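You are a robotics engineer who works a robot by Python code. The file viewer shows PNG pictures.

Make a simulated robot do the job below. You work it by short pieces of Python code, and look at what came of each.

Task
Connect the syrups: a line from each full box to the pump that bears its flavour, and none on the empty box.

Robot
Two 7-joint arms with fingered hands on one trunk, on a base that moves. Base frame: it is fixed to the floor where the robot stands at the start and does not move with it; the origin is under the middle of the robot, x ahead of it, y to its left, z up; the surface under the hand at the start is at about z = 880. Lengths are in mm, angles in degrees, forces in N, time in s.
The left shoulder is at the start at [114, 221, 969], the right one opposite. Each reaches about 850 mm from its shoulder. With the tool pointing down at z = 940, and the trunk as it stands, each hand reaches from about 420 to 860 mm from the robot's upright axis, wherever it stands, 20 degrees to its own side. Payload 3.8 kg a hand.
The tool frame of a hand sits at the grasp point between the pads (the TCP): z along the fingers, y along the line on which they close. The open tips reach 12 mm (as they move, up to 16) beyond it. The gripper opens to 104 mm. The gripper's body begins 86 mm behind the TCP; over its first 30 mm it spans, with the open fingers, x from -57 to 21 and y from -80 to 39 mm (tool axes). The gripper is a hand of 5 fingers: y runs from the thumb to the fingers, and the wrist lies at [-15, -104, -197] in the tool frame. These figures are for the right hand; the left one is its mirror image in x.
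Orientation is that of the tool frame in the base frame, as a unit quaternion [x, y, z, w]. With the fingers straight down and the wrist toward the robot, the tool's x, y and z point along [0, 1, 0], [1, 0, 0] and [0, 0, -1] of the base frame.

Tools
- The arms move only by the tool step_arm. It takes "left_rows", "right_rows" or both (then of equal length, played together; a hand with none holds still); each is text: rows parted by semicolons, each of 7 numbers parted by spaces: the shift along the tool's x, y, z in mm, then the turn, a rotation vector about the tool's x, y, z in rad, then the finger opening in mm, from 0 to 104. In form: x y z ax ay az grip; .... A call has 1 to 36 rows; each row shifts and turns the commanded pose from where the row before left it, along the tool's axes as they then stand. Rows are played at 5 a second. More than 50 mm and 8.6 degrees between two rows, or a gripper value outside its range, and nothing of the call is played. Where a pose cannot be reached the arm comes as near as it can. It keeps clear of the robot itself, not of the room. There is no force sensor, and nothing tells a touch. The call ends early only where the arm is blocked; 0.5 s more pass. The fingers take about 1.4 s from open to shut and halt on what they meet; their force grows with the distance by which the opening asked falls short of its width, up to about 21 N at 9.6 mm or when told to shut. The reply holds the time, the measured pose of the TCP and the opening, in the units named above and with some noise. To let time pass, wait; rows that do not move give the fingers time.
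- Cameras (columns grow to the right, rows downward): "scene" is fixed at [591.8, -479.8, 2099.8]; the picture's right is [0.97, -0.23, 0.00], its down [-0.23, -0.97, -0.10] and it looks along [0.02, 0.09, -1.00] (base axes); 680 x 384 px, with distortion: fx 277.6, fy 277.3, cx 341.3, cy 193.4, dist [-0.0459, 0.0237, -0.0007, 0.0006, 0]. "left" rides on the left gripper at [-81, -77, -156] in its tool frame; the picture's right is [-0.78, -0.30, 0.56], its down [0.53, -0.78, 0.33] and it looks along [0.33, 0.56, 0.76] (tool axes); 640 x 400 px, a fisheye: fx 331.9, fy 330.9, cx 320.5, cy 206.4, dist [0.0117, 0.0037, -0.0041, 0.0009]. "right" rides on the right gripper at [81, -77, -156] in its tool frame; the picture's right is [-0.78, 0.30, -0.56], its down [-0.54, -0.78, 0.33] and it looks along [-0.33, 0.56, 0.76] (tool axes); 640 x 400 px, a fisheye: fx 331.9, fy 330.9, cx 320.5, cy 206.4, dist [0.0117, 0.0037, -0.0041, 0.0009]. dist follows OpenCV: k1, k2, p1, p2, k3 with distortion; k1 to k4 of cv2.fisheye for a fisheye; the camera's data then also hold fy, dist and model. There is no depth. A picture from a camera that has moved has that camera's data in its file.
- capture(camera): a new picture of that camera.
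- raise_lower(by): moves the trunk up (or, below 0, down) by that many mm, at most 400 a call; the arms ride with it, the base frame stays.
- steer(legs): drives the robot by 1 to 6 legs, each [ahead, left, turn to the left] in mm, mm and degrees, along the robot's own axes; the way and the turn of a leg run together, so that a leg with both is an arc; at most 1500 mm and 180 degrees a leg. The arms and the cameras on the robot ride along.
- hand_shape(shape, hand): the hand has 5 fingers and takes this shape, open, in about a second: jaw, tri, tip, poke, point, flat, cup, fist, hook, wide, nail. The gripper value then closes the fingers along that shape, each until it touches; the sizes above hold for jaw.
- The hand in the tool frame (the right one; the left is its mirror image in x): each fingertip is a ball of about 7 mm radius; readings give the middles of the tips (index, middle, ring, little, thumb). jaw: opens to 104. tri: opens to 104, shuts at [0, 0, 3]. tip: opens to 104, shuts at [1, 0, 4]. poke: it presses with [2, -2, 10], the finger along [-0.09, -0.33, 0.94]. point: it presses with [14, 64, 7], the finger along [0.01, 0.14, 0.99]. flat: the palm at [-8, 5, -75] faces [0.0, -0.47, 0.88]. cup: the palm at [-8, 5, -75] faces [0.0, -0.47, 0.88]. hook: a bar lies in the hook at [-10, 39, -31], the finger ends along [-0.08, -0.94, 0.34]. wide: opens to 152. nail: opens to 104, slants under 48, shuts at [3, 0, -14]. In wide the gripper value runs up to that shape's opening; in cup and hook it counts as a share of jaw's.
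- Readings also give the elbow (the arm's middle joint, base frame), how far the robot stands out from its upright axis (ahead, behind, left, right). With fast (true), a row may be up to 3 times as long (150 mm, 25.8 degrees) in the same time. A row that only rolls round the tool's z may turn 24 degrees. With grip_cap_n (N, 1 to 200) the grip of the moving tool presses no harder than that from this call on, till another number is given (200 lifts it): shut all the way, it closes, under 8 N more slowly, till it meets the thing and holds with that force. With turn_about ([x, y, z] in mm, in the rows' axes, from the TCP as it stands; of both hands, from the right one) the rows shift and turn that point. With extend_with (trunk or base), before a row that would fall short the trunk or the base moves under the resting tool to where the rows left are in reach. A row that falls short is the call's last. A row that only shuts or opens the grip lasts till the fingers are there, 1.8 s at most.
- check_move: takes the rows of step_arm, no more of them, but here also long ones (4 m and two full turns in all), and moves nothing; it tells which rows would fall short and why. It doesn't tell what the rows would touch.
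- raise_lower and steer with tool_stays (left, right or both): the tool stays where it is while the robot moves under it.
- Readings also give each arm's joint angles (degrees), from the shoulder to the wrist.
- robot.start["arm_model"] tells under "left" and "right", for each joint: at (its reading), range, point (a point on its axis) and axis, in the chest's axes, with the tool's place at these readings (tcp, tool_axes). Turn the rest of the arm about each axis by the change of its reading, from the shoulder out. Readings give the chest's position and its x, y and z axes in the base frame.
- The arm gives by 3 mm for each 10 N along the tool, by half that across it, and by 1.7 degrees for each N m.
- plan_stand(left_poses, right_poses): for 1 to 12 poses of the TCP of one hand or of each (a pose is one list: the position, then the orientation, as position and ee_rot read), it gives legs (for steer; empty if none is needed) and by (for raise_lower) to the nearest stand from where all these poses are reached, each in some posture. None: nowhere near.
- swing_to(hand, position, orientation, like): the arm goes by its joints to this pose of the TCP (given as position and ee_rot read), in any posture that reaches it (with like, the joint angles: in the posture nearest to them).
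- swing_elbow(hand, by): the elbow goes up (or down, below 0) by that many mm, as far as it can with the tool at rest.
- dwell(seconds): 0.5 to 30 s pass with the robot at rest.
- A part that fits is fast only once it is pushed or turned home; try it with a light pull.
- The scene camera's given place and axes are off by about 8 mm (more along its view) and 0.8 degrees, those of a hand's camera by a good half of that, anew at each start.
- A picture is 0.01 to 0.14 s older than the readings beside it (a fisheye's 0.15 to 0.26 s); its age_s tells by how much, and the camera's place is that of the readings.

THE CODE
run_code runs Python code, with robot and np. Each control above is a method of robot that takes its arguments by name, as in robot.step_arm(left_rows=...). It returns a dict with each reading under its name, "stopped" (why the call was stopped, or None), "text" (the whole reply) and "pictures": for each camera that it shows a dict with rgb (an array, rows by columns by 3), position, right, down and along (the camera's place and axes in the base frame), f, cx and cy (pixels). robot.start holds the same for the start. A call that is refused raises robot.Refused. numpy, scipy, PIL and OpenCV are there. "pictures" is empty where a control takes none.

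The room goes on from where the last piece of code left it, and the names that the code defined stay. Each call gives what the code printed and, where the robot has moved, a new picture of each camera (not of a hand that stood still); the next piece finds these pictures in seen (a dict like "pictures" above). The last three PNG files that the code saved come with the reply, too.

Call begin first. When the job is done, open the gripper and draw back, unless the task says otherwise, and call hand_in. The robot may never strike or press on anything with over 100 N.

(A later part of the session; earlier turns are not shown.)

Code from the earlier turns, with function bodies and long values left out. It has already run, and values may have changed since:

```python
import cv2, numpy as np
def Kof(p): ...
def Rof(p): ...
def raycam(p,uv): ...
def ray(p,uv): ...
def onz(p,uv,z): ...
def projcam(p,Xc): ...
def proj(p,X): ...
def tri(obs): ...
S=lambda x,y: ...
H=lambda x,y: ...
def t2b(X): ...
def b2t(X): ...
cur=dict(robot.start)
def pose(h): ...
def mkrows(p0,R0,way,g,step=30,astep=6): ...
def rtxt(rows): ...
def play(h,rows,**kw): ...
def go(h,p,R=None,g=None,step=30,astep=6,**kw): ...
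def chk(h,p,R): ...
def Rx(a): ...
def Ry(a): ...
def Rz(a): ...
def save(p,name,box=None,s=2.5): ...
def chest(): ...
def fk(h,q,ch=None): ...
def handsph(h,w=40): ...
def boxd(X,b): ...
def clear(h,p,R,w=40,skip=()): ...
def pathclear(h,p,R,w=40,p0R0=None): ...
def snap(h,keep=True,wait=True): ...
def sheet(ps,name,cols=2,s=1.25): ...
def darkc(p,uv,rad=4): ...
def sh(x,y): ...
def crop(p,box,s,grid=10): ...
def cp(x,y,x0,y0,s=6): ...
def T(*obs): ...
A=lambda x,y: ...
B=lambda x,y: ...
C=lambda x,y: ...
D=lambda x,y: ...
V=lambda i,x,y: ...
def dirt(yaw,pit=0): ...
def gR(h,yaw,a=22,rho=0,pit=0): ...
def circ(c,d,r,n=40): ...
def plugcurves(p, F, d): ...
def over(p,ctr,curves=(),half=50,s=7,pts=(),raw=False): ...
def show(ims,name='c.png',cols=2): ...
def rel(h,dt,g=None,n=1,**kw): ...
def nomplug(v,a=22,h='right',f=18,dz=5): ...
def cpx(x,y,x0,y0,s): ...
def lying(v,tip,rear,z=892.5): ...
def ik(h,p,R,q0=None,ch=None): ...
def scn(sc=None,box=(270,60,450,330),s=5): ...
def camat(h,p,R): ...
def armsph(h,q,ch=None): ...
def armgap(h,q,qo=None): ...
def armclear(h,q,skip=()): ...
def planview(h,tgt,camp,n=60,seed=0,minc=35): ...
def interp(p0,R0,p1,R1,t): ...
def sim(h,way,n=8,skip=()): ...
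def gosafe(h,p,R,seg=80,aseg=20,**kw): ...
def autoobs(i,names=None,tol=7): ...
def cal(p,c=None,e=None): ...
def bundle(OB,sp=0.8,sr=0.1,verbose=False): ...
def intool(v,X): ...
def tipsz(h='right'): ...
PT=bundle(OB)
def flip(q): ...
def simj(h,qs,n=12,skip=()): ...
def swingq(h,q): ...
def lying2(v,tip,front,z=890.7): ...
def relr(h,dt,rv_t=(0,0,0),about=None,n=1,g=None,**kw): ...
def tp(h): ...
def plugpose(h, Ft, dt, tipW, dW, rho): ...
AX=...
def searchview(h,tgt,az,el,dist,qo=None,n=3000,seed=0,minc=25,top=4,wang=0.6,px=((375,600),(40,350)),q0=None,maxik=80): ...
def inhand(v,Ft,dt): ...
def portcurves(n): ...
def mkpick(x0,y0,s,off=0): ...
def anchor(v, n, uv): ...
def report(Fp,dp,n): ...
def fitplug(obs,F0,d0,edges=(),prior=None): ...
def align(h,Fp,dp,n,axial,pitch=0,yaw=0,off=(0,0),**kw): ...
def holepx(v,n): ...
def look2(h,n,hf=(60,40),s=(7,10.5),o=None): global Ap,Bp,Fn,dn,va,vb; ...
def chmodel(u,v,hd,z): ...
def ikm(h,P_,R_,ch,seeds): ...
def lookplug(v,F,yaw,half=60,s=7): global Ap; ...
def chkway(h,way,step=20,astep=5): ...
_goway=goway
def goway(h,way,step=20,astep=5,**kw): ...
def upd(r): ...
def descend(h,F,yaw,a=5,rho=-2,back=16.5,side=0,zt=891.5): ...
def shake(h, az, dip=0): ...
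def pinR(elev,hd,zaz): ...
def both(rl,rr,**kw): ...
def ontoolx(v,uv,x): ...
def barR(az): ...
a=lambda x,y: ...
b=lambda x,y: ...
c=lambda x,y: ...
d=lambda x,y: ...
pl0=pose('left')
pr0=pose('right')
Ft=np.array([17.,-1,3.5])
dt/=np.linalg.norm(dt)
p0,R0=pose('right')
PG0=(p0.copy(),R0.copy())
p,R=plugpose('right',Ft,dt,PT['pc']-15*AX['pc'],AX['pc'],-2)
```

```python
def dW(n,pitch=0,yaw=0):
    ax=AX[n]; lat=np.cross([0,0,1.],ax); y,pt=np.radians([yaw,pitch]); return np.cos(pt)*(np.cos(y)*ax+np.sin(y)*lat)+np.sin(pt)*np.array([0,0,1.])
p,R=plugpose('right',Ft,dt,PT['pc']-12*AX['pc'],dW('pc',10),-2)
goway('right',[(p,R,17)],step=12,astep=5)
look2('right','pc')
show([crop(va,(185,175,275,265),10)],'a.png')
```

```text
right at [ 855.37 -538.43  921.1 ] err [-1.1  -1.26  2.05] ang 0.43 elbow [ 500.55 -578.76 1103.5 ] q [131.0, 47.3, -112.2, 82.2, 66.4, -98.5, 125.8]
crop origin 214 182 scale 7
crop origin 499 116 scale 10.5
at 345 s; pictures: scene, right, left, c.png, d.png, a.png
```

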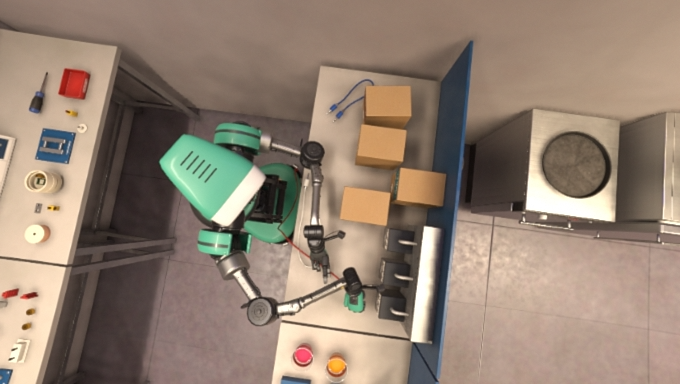

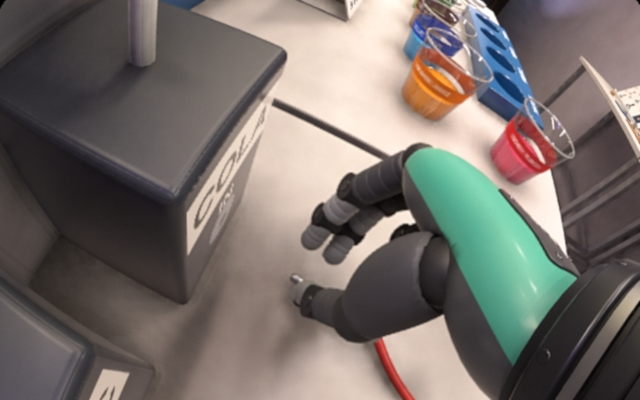

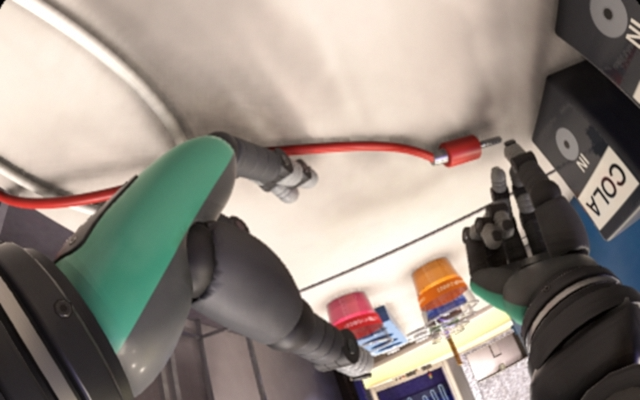

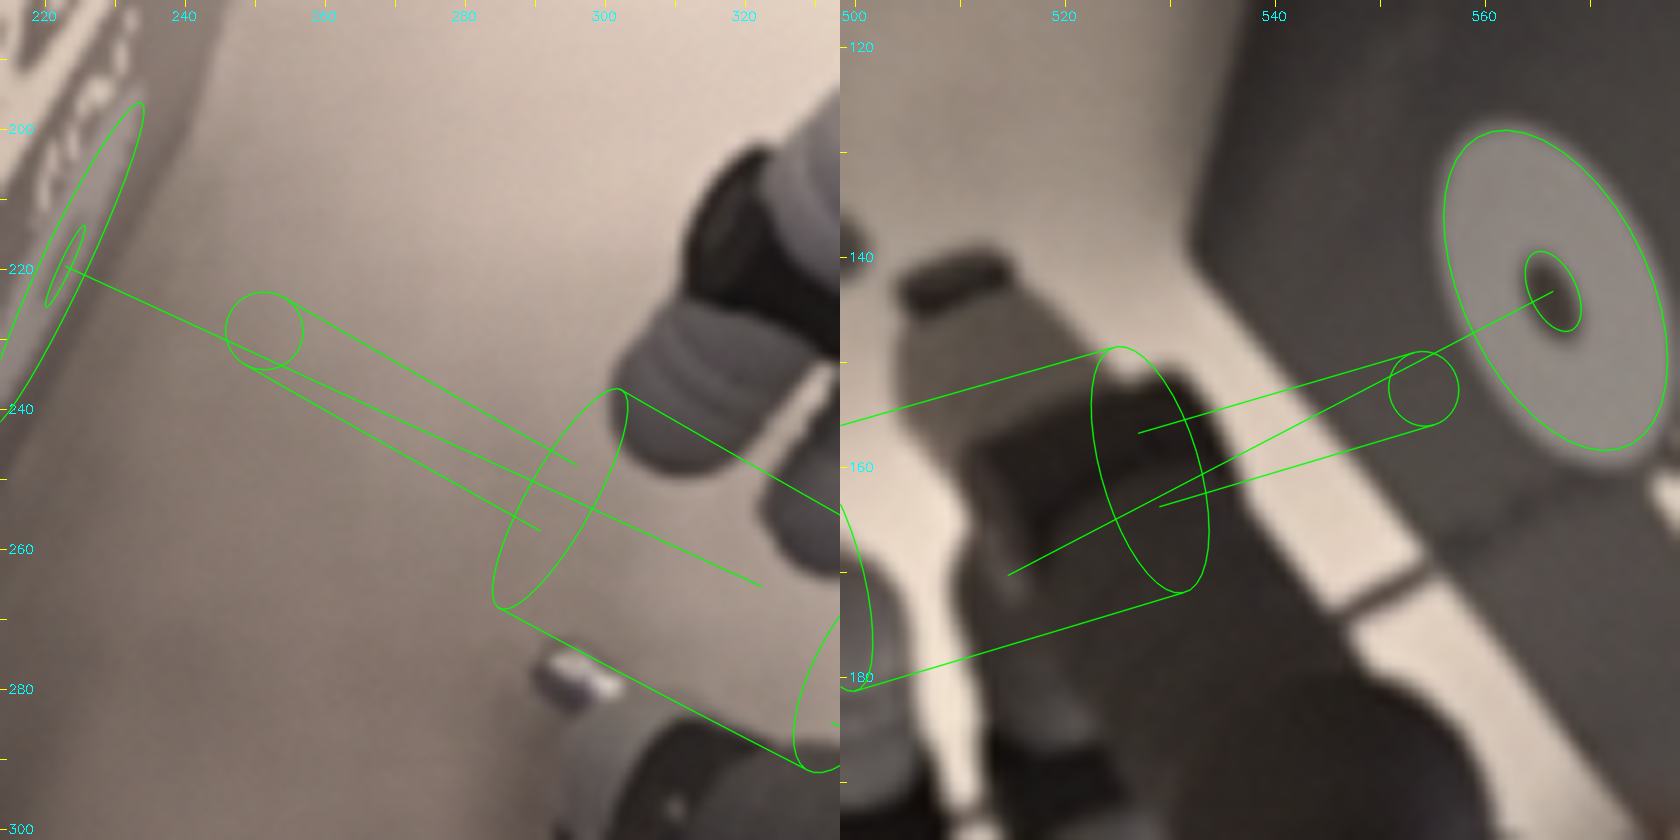

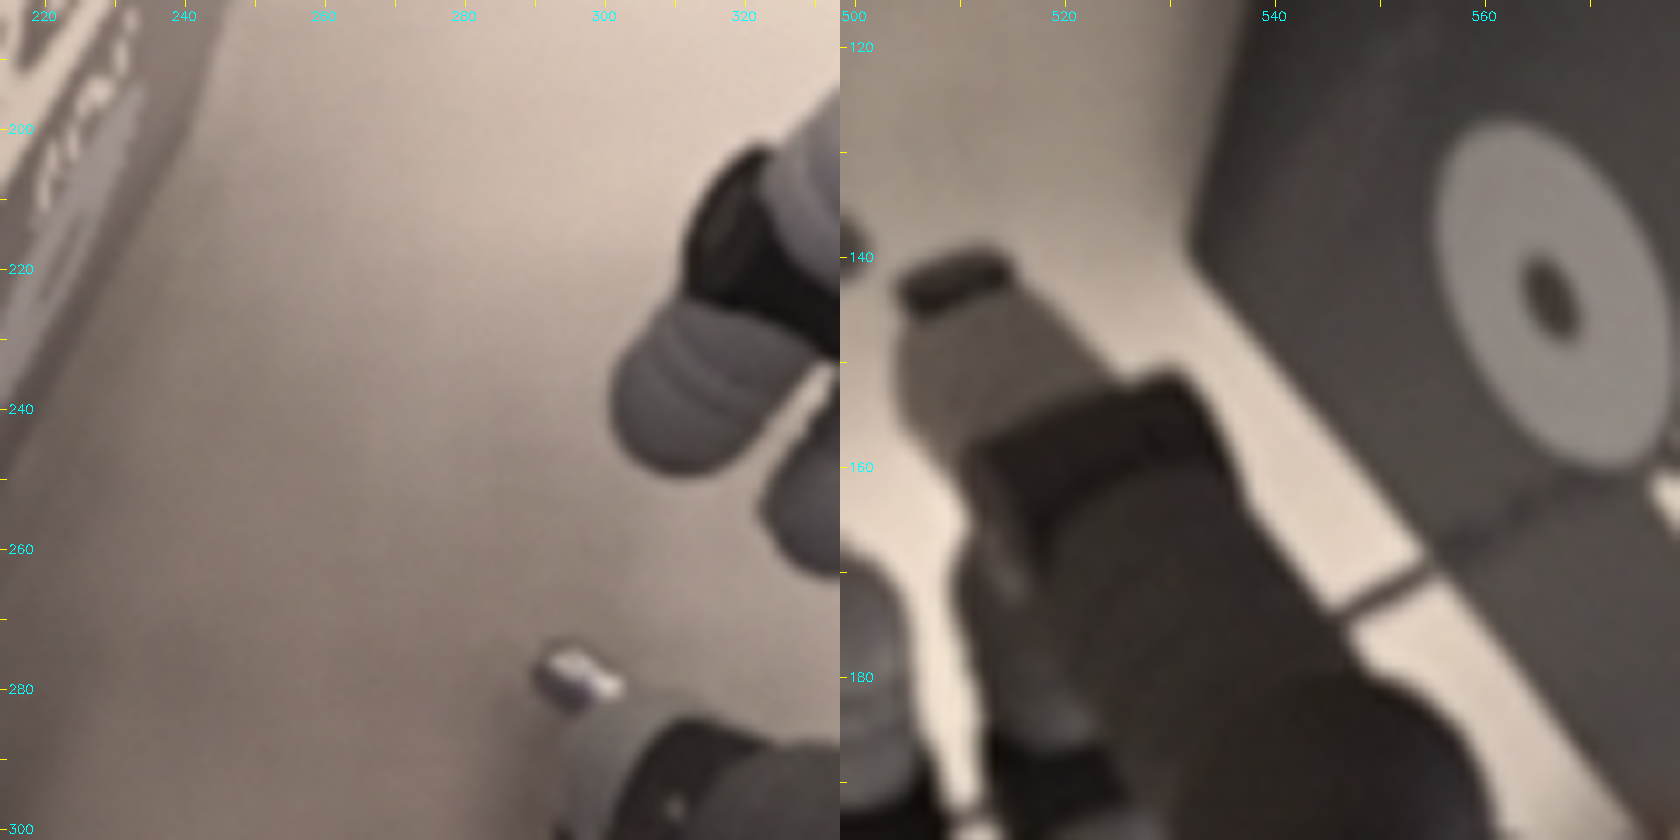

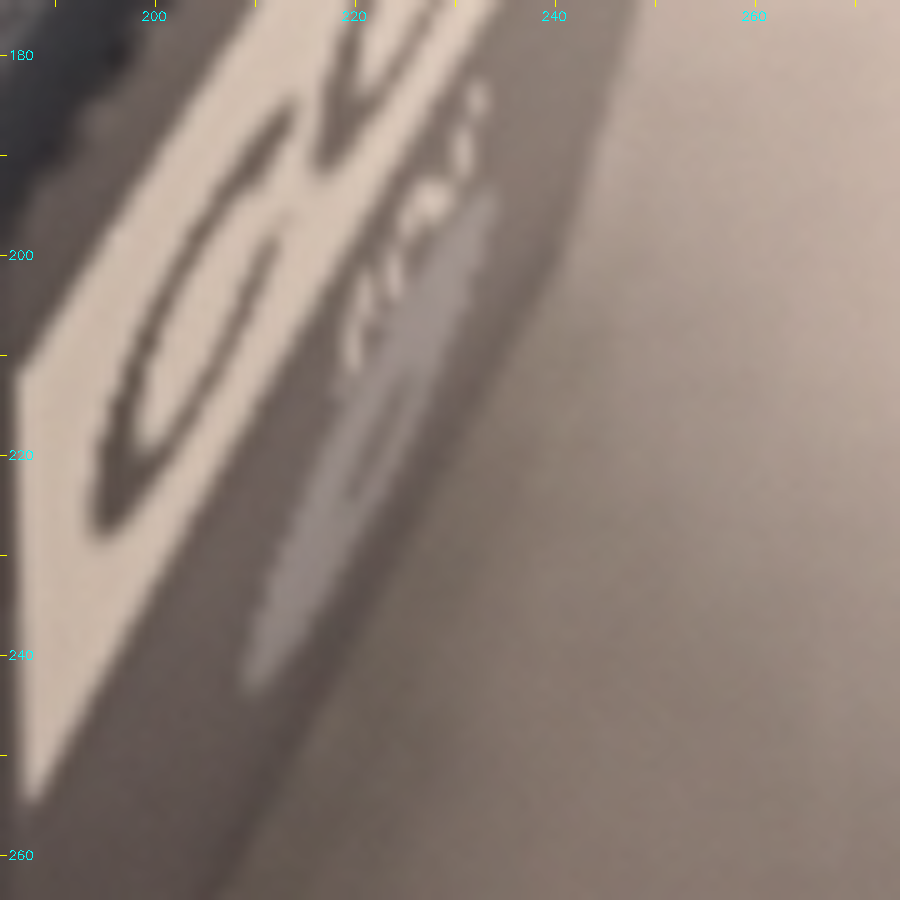

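```python
pg=PG0[0].copy(); pg[2]=912
goway('right',[(pg,gR('right',-18,5,-2),40)],step=12,astep=5)
v=snap('right'); vl=snap('left',wait=False)
lookplug(v,np.array([840,-532,890.7]),-17)
show([over(vl,t2b([840,-532,890.7]),plugcurves(cal(vl),t2b([840,-532,890.7]),t2b(dirt(-17))),half=45,s=9)],'b.png')
```

```text
right at [ 826.98 -527.26  910.2 ] err [ 0.96 -0.27 -1.8 ] ang 0.45 elbow [ 527.6  -539.56 1105.  ] q [129.9, 38.4, -113.6, 70.0, 77.9, -112.1, 131.9]
crop origin 223 201 scale 7
crop origin 432 98 scale 9
at 347 s; pictures: scene, right, left, c.png, b.png
```

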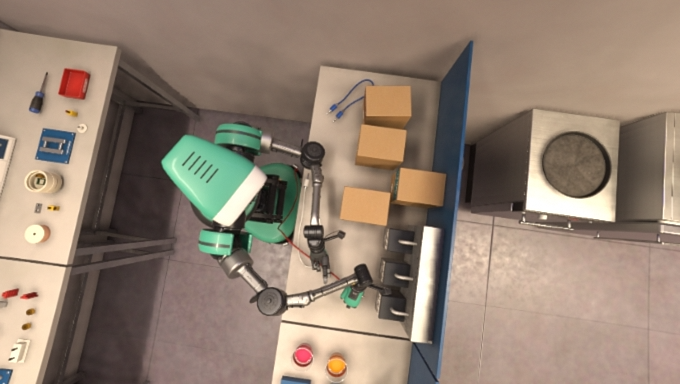

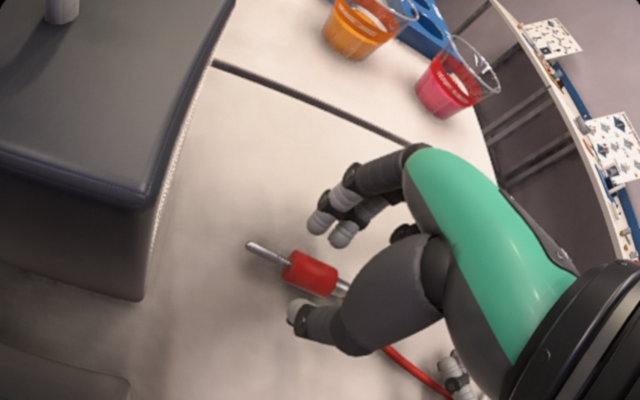

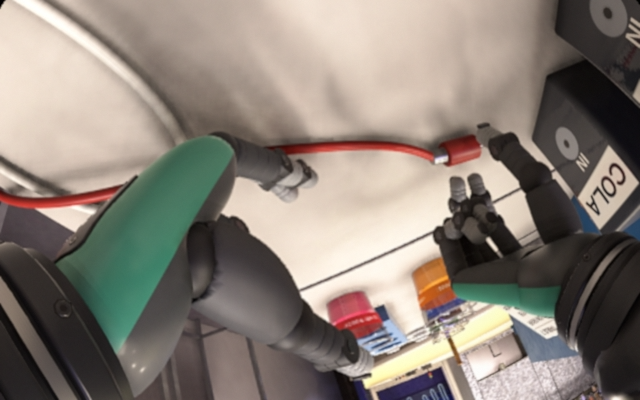

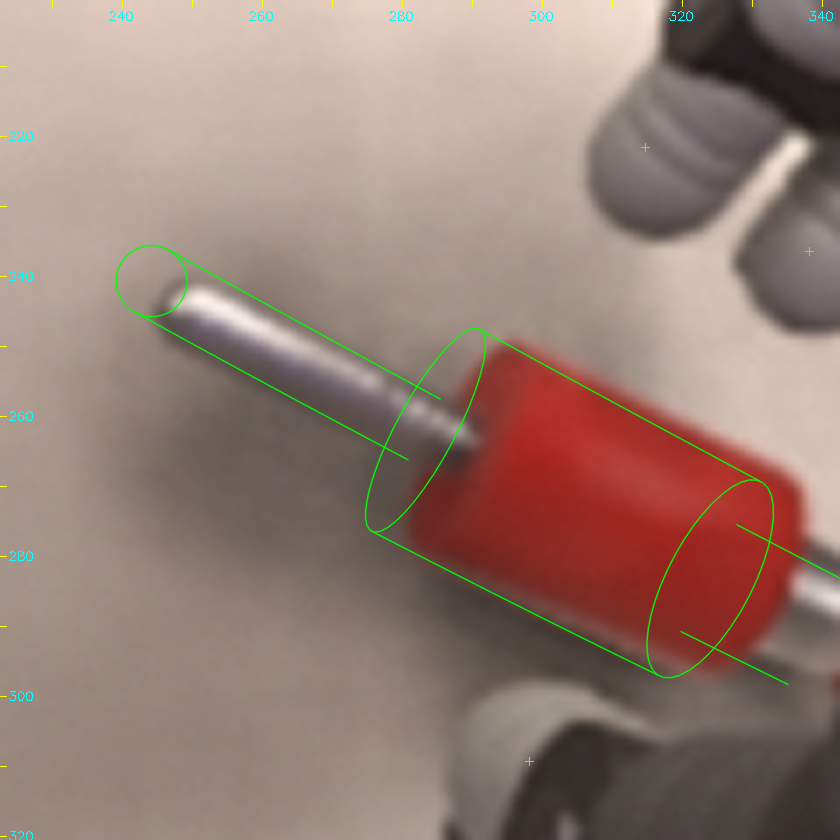

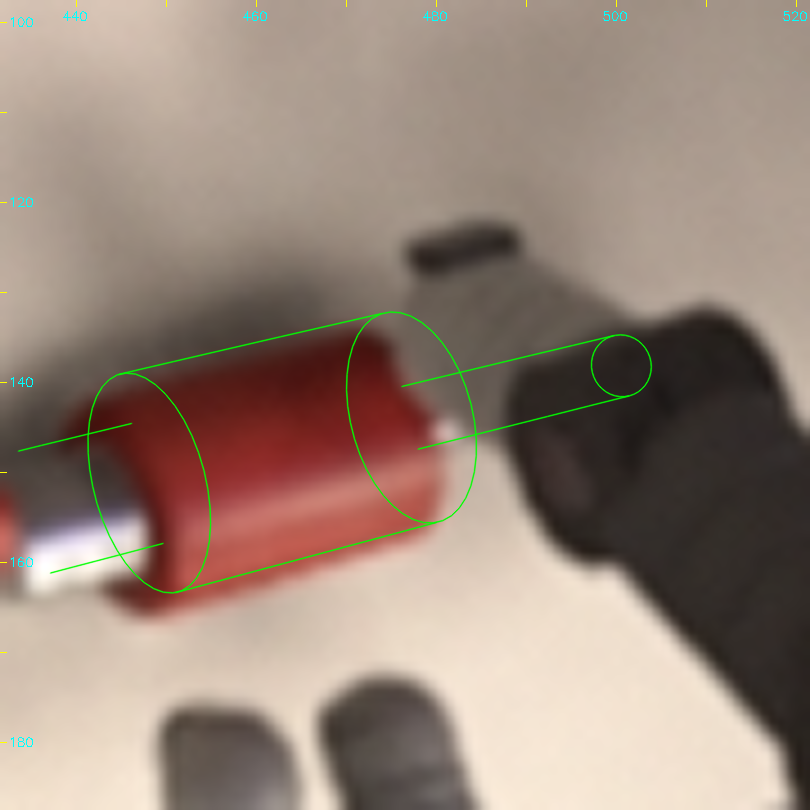

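```python
F,yaw=lying2(v,Ap(196,318),Ap(463,448)); print(F,yaw)
print(chkway('right',[(t2b(F-17*dirt(yaw)+[0,0,2]),gR('right',yaw,5,-2))]))
descend('right',F,yaw,back=17,zt=892.6)
play('right',[[0,0,0,0,0,0,28]])
v=snap('right'); vl=snap('left',wait=False)
lookplug(v,F,yaw); print(intool(v,t2b(F)), v['tR'].T@t2b(dirt(yaw)), tipsz('right'),cur['right_joint angles'])
show([over(vl,t2b(F),plugcurves(cal(vl),t2b(F),t2b(dirt(yaw))),half=45,s=9)],'b.png')
```

```text
len 26.153038246663815
[ 835.78 -530.9   890.7 ] -14.37851455125151
True
right at(t) [ 817.76 -525.01  915.6 ] err [-1.55  1.66  0.6 ] ang 0.66 w 38.9 q [131.6, 41.2, -113.8, 75.4, 77.3, -111.7, 131.7]
right at(t) [ 819.84 -526.79  899.1 ] moved [  2.07  -1.77 -16.5 ] w 38.9
right at(t) [ 820.59 -527.35  891.6 ] moved [ 0.75 -0.57 -7.5 ] w 38.7
tips z [889.15 887.93 887.38] err [-1.28  0.68]
crop origin 231 193 scale 7
[15.73 -0.72  2.74] [ 1.   -0.01  0.09] [889.1  889.   888.76] [129.5, 41.5, -114.3, 75.7, 76.7, -109.7, 132.9]
crop origin 428 100 scale 9
at 350 s; pictures: scene, right, left, c.png, b.png
```

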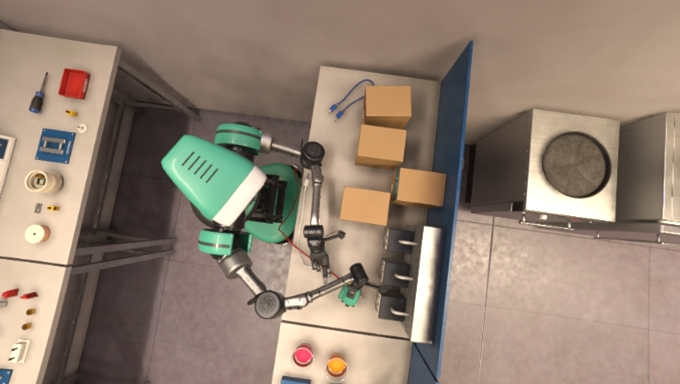

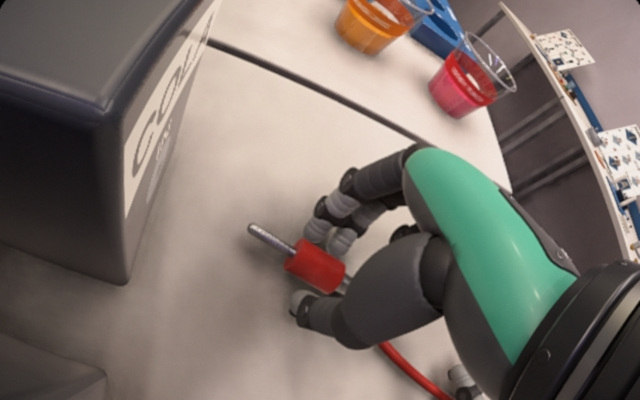

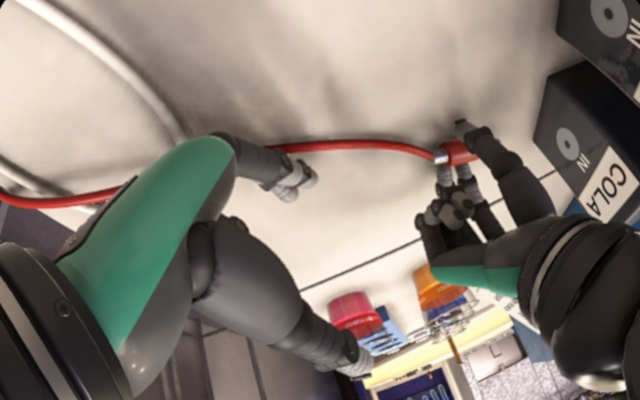

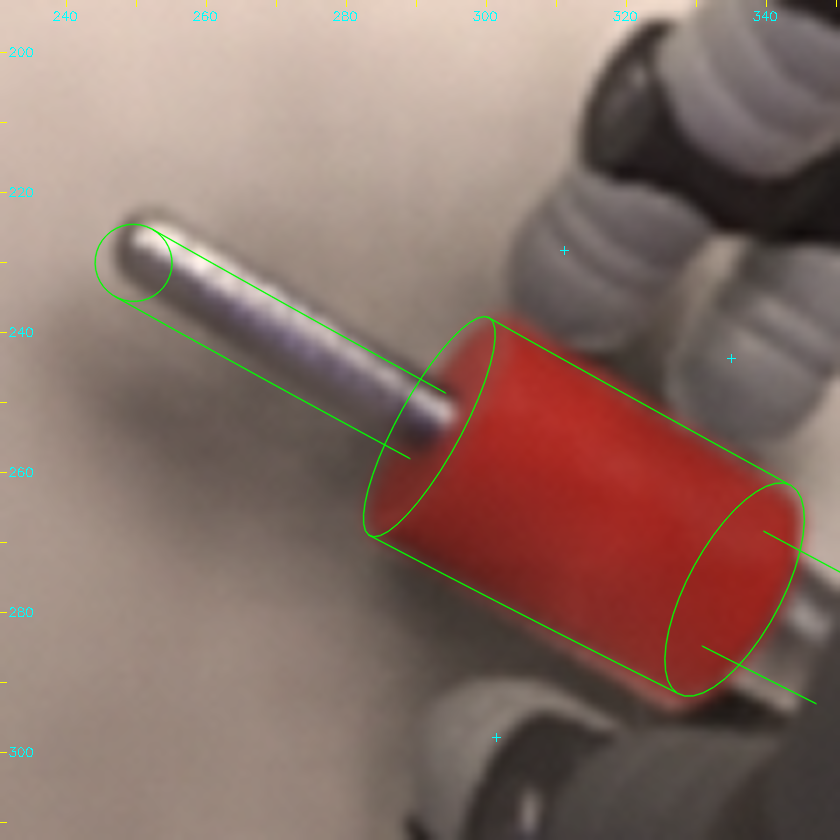

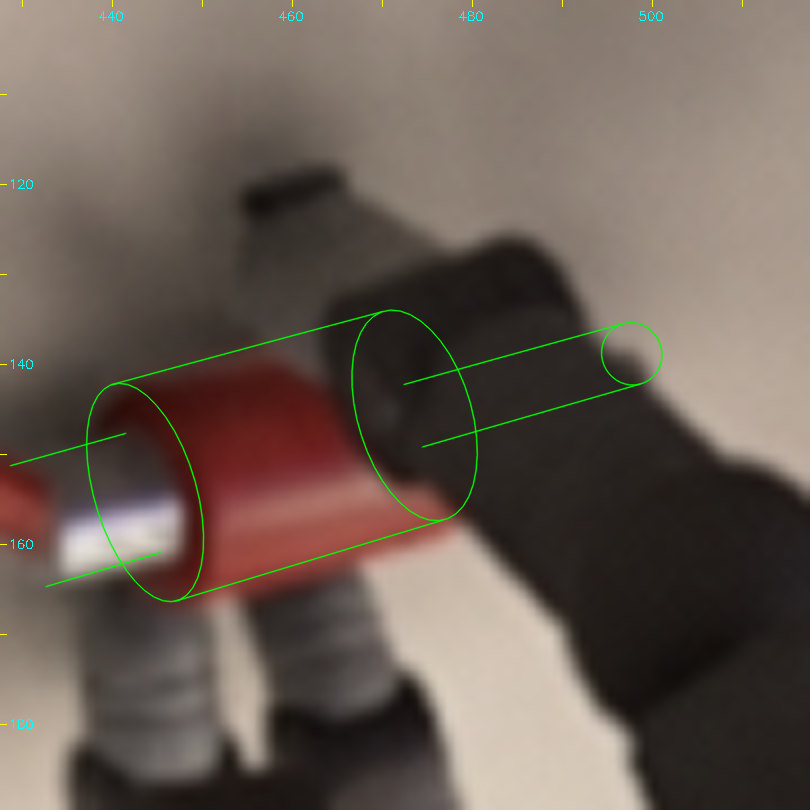

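```python
rel('right',-2*dirt(yaw)+[0,0,0.4])
Ft=np.array([17.,-1,2.5]); dt=np.array([1,0,0.07]); dt/=np.linalg.norm(dt)
p,R=plugpose('right',Ft,dt,PT['pc']-12*AX['pc'],dW('pc',10),-2)
assert chkway('right',[(p,R)])
play('right',[[0,0,0,0,0,0,23]]); play('right',[[0,0,0,0,0,0,0]],grip_cap_n=10); tp('right')
rel('left',[0,0,8])
_goway('right',[(p,R)],step=9,astep=3.5); tp('right')
look2('right','pc',hf=(70,40),s=(6,10.5))
```

```text
right at(t) [ 817.87 -525.29  893.6 ] moved [-2.35  2.21  1.6 ] w 27.0
right w 18.4 [  7.7  16.7   4.5  -7.7  15.3   3.2  -0.1 -15.6   2.6] t 352.9
left at(t) [ 697.54 -469.94  959.4 ] moved [ 0.27 -0.97  3.5 ] w 103.7
right at [ 856.65 -537.29  918.1 ] err [-0.05 -0.1  -0.27] ang 0.54 elbow [ 505.76 -574.19 1106.2 ] q [133.1, 46.0, -114.8, 81.1, 68.8, -98.5, 125.0]
right w 0.0 [ 8.   4.7  4.2 -8.9  2.9  3.6  0.1 -2.5  2.3] t 356.0
crop origin 202 173 scale 6
crop origin 496 110 scale 10.5
at 357 s; pictures: scene, right, left, c.png, d.png
```

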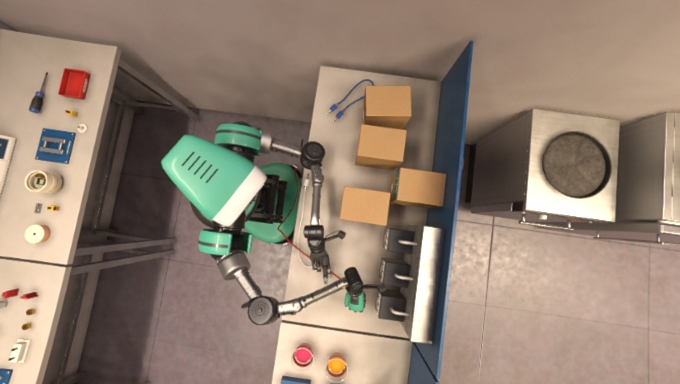

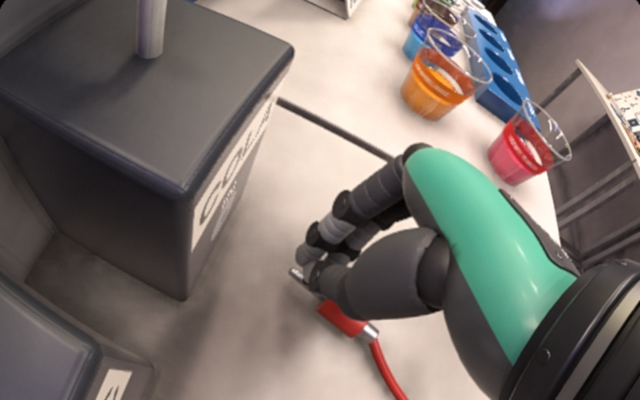

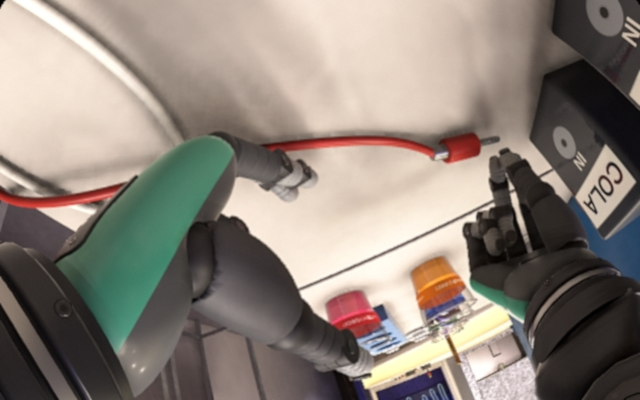

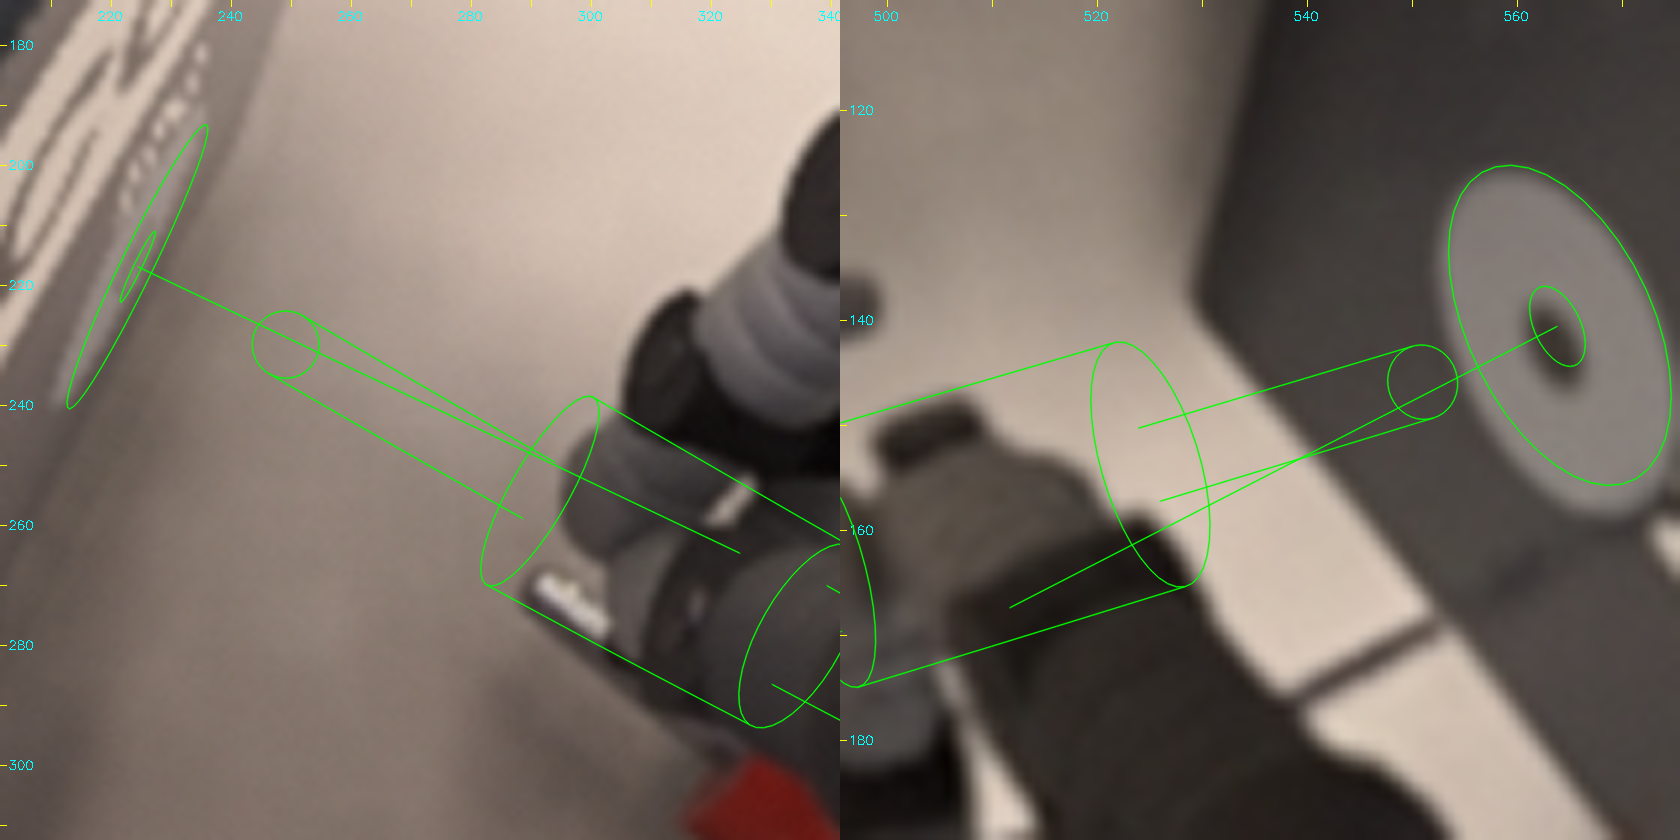

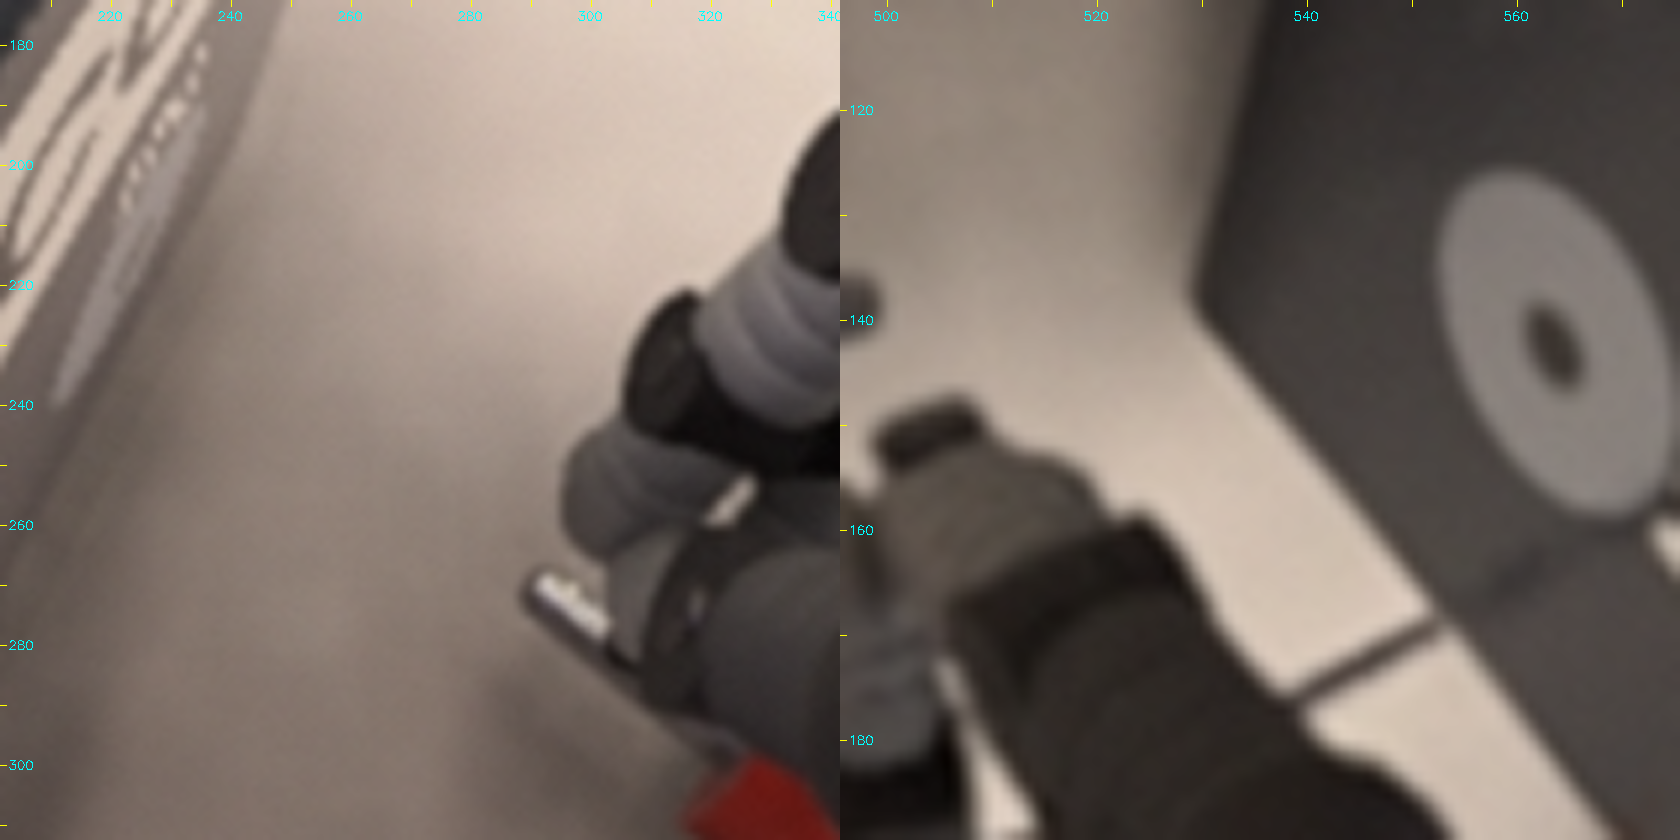

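```python
goway('right',[(t2b(F-17*dirt(yaw)+[0,0,22]),gR('right',yaw,5,-2),40)],step=12,astep=5)
v=snap('right'); vl=snap('left',wait=False)
lookplug(v,F,yaw)
show([crop(v,(380,300,520,400),7)],'b.png')
scn(box=(255,130,345,290),s=7)
print(tipsz('left'),np.array(cur['left_fingertips']))
```

```text
right at [ 818.21 -525.91  913.1 ] err [-1.09  0.76  0.4 ] ang 0.55 elbow [ 517.64 -557.42 1111.6 ] q [134.2, 41.3, -116.5, 76.8, 78.9, -110.6, 131.9]
crop origin 217 199 scale 7
[ 899.84  898.64 1017.3 ] [[ -9.8  57.8   3.4]
 [  9.2  59.1   4.3]
 [ 24.9  -7.4 -54.2]
 [ 35.8  -8.3 -62.7]
 [  0.7 -59.6   1.1]]
at 359 s; pictures: scene, right, left, c.png, b.png, s.png
```

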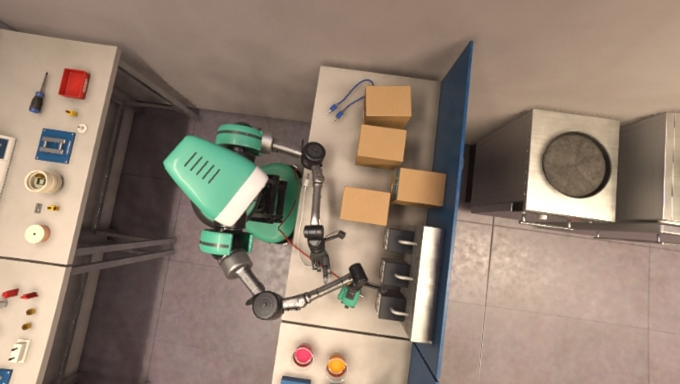

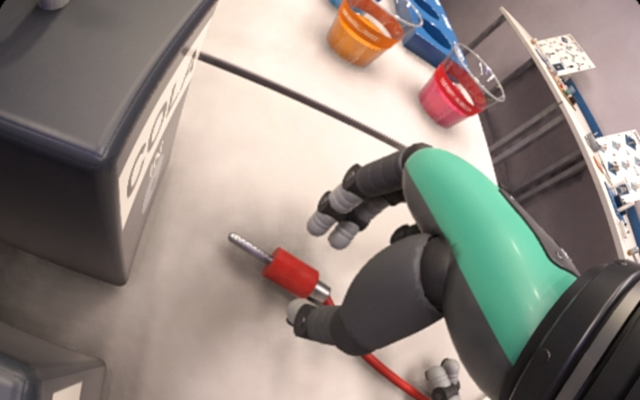

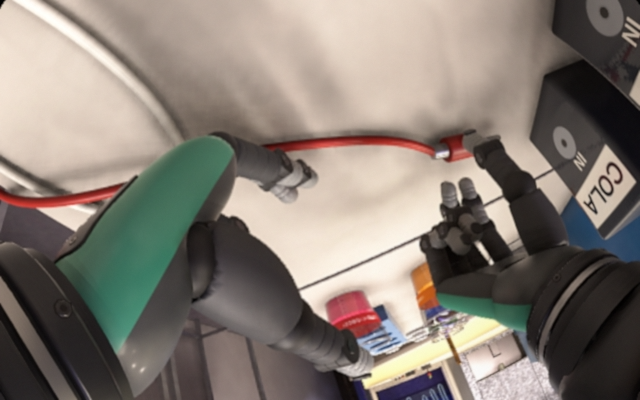

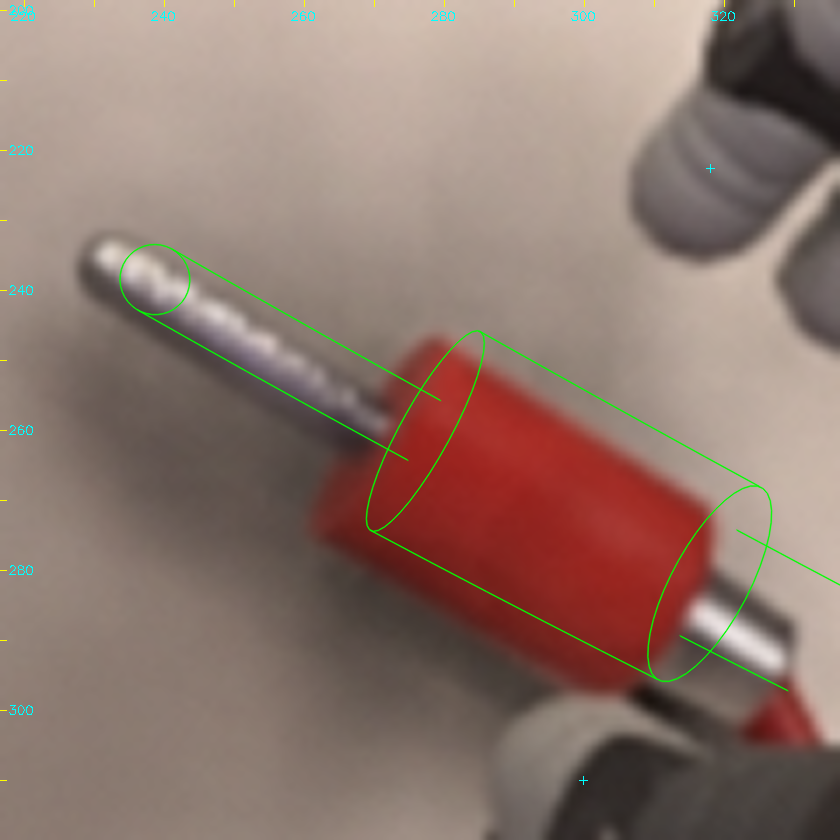

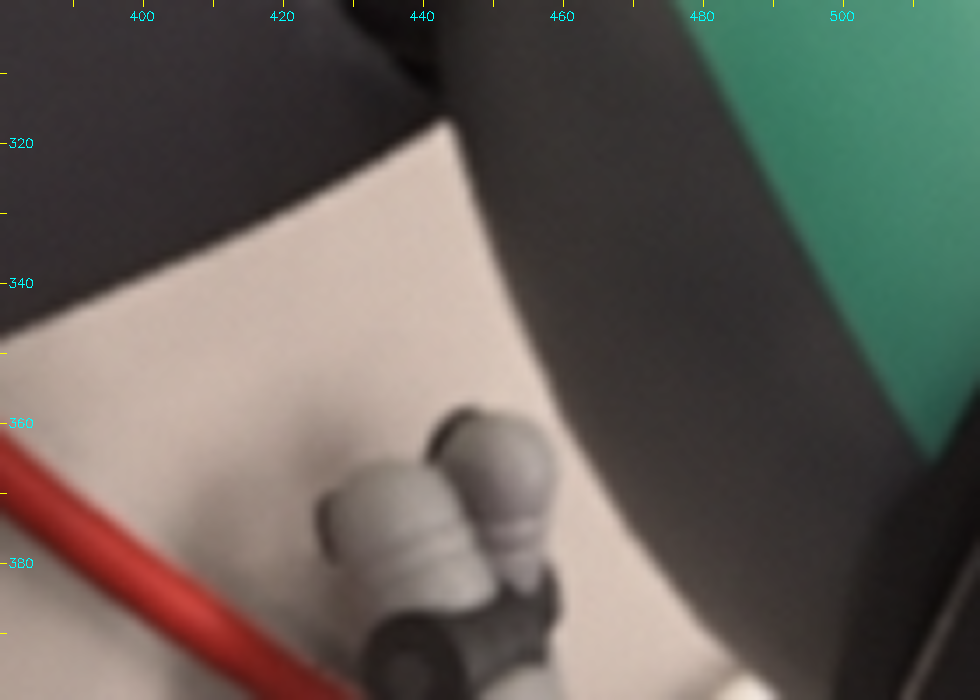

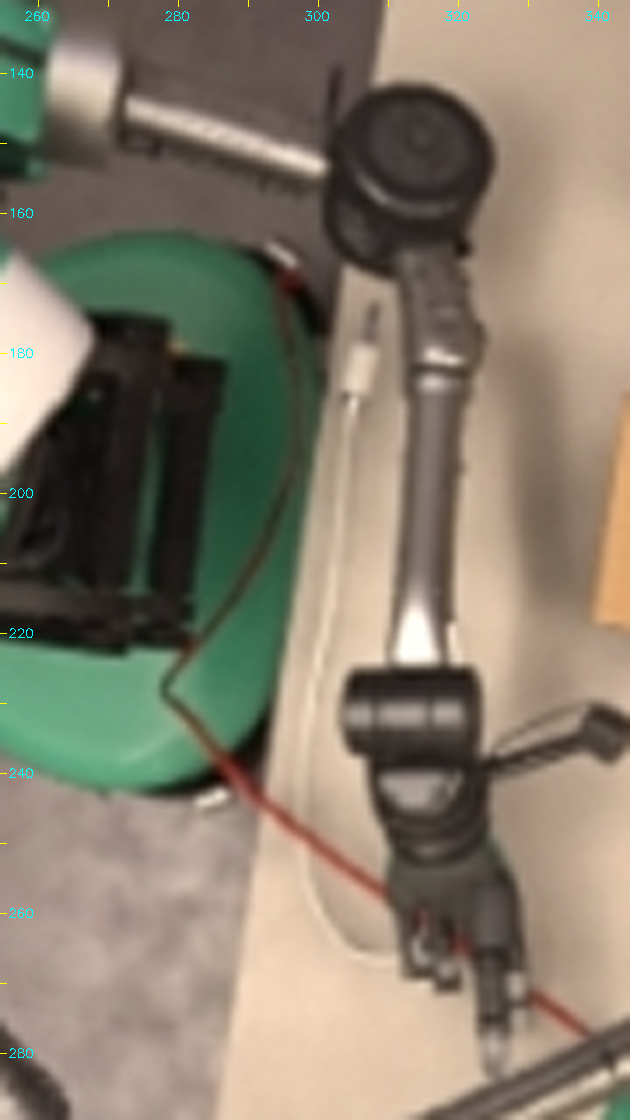

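```python
F,yaw=lying2(v,Ap(113,269),Ap(378,436)); print(F,yaw)
descend('right',F,yaw,back=17,zt=892.6)
play('right',[[0,0,0,0,0,0,28]])
v=snap('right'); vl=snap('left',wait=False)
lookplug(v,F,yaw); print(intool(v,t2b(F)), v['tR'].T@t2b(dirt(yaw)), tipsz('right'),cur['right_joint angles'])
def redc(v,box=(270,215,365,310)):
    x0,y0,x1,y1=box; a=v['rgb'][y0:y1,x0:x1].astype(float); m=(a[...,0]>1.8*a[...,1])&(a[...,0]>70); ys,xs=np.nonzero(m)
    return np.array([xs.mean()+x0,ys.mean()+y0,len(xs)]) if len(xs) else np.zeros(3)
print(redc(v), holepx(vl,'pc'))
```

```text
len 27.039891129546085
[ 839.9  -529.22  890.7 ] -17.613510881904077
right at(t) [ 822.53 -524.04  916.3 ] err [-1.16  0.04  1.3 ] ang 0.42 w 37.6 q [132.9, 38.4, -116.0, 71.5, 80.2, -112.4, 132.6]
right at(t) [ 824.19 -523.62  899.2 ] moved [  1.66   0.42 -17.1 ] w 37.6
right at(t) [ 824.73 -524.48  894.  ] moved [ 0.55 -0.86 -5.2 ] w 37.8
tips z [891.65 890.4  889.68] err [-1.04  0.4 ]
crop origin 234 194 scale 7
[15.53  0.05  4.45] [ 1.   -0.    0.09] [890.74 889.24 890.19] [130.5, 38.8, -115.9, 72.0, 79.4, -110.6, 134.1]
[ 316.97  266.28 1975.  ] [563.81 142.32]
at 363 s; pictures: scene, right, left, c.png
```

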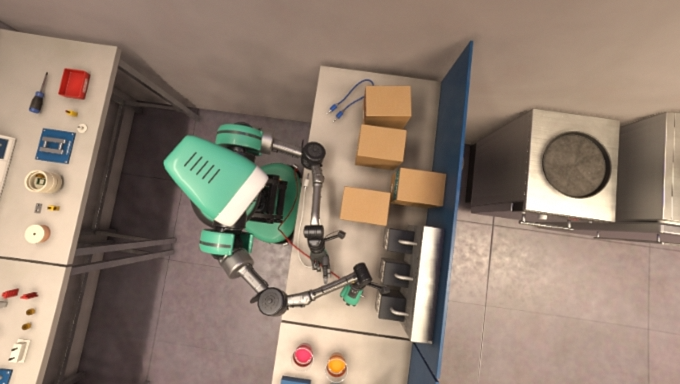

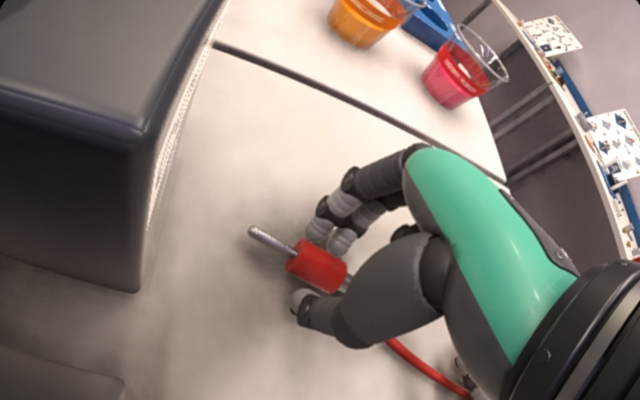

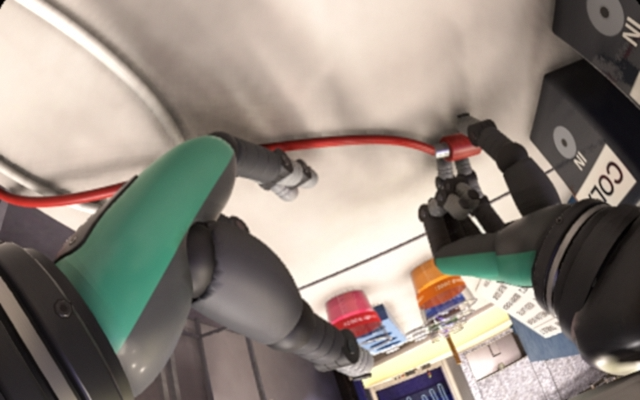

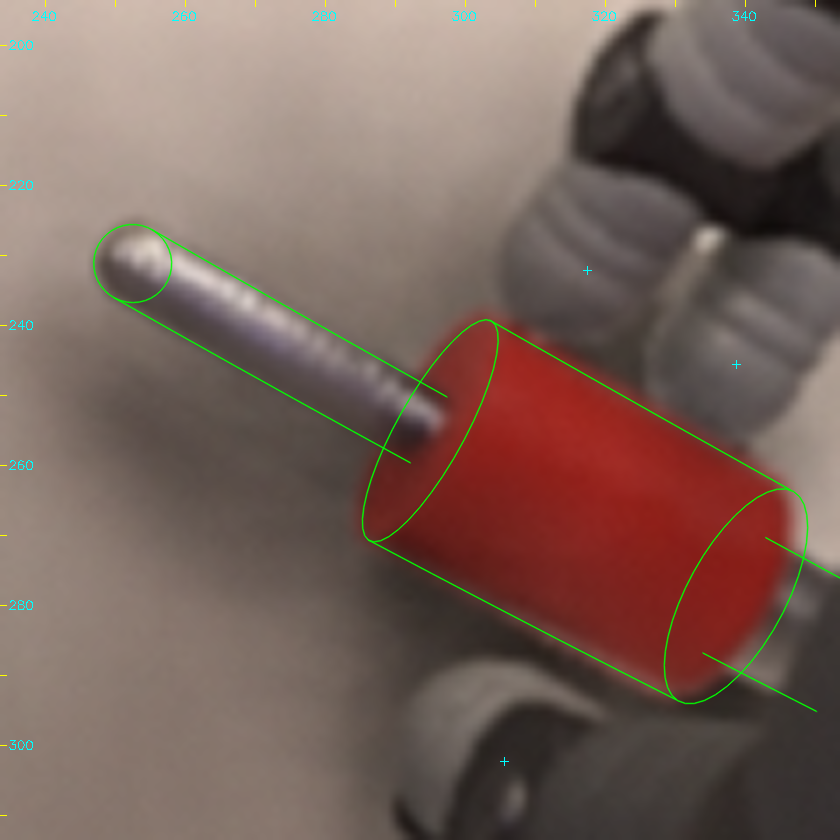

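```python
rel('right',-1.2*dirt(yaw)+[0,0,-0.6])
play('right',[[0,0,0,0,0,0,23]]); play('right',[[0,0,0,0,0,0,0]],grip_cap_n=11); tp('right')
v0=snap('right',wait=False)
rel('left',[0,0,5]); vl=snap('left'); print(holepx(vl,'pc'))
rel('right',15*dirt(-35)+[0,0,2],n=3); tp('right')
v1=snap('right'); vl=snap('left',wait=False); print(redc(v0),redc(v1))
show([crop(v0,(220,190,400,330),5),crop(v1,(220,190,400,330),5)],'a.png')
show([crop(vl,(240,90,520,230),5)],'b.png')
```

```text
right at(t) [ 822.49 -524.48  890.7 ] moved [-2.36 -0.26 -3.1 ] w 29.7
right w 17.0 [  9.4  16.7   4.   -9.1  14.2   4.5   0.2 -16.9   3.1] t 364.9
left at(t) [ 698.25 -468.7   962.  ] moved [0.55 0.53 4.2 ] w 103.5
[561.89 139.68]
right at(t) [ 835.29 -533.28  892.9 ] moved [12.54 -9.22  2.1 ] w 15.2
right w 15.2 [  8.8  15.1   3.6  -9.1  14.2   4.5  -1.4 -16.2   3. ] t 367.4
[ 313.67  265.55 1860.  ] [ 314.75  265.11 1799.  ]
at 368 s; pictures: scene, right, left, a.png, b.png
```

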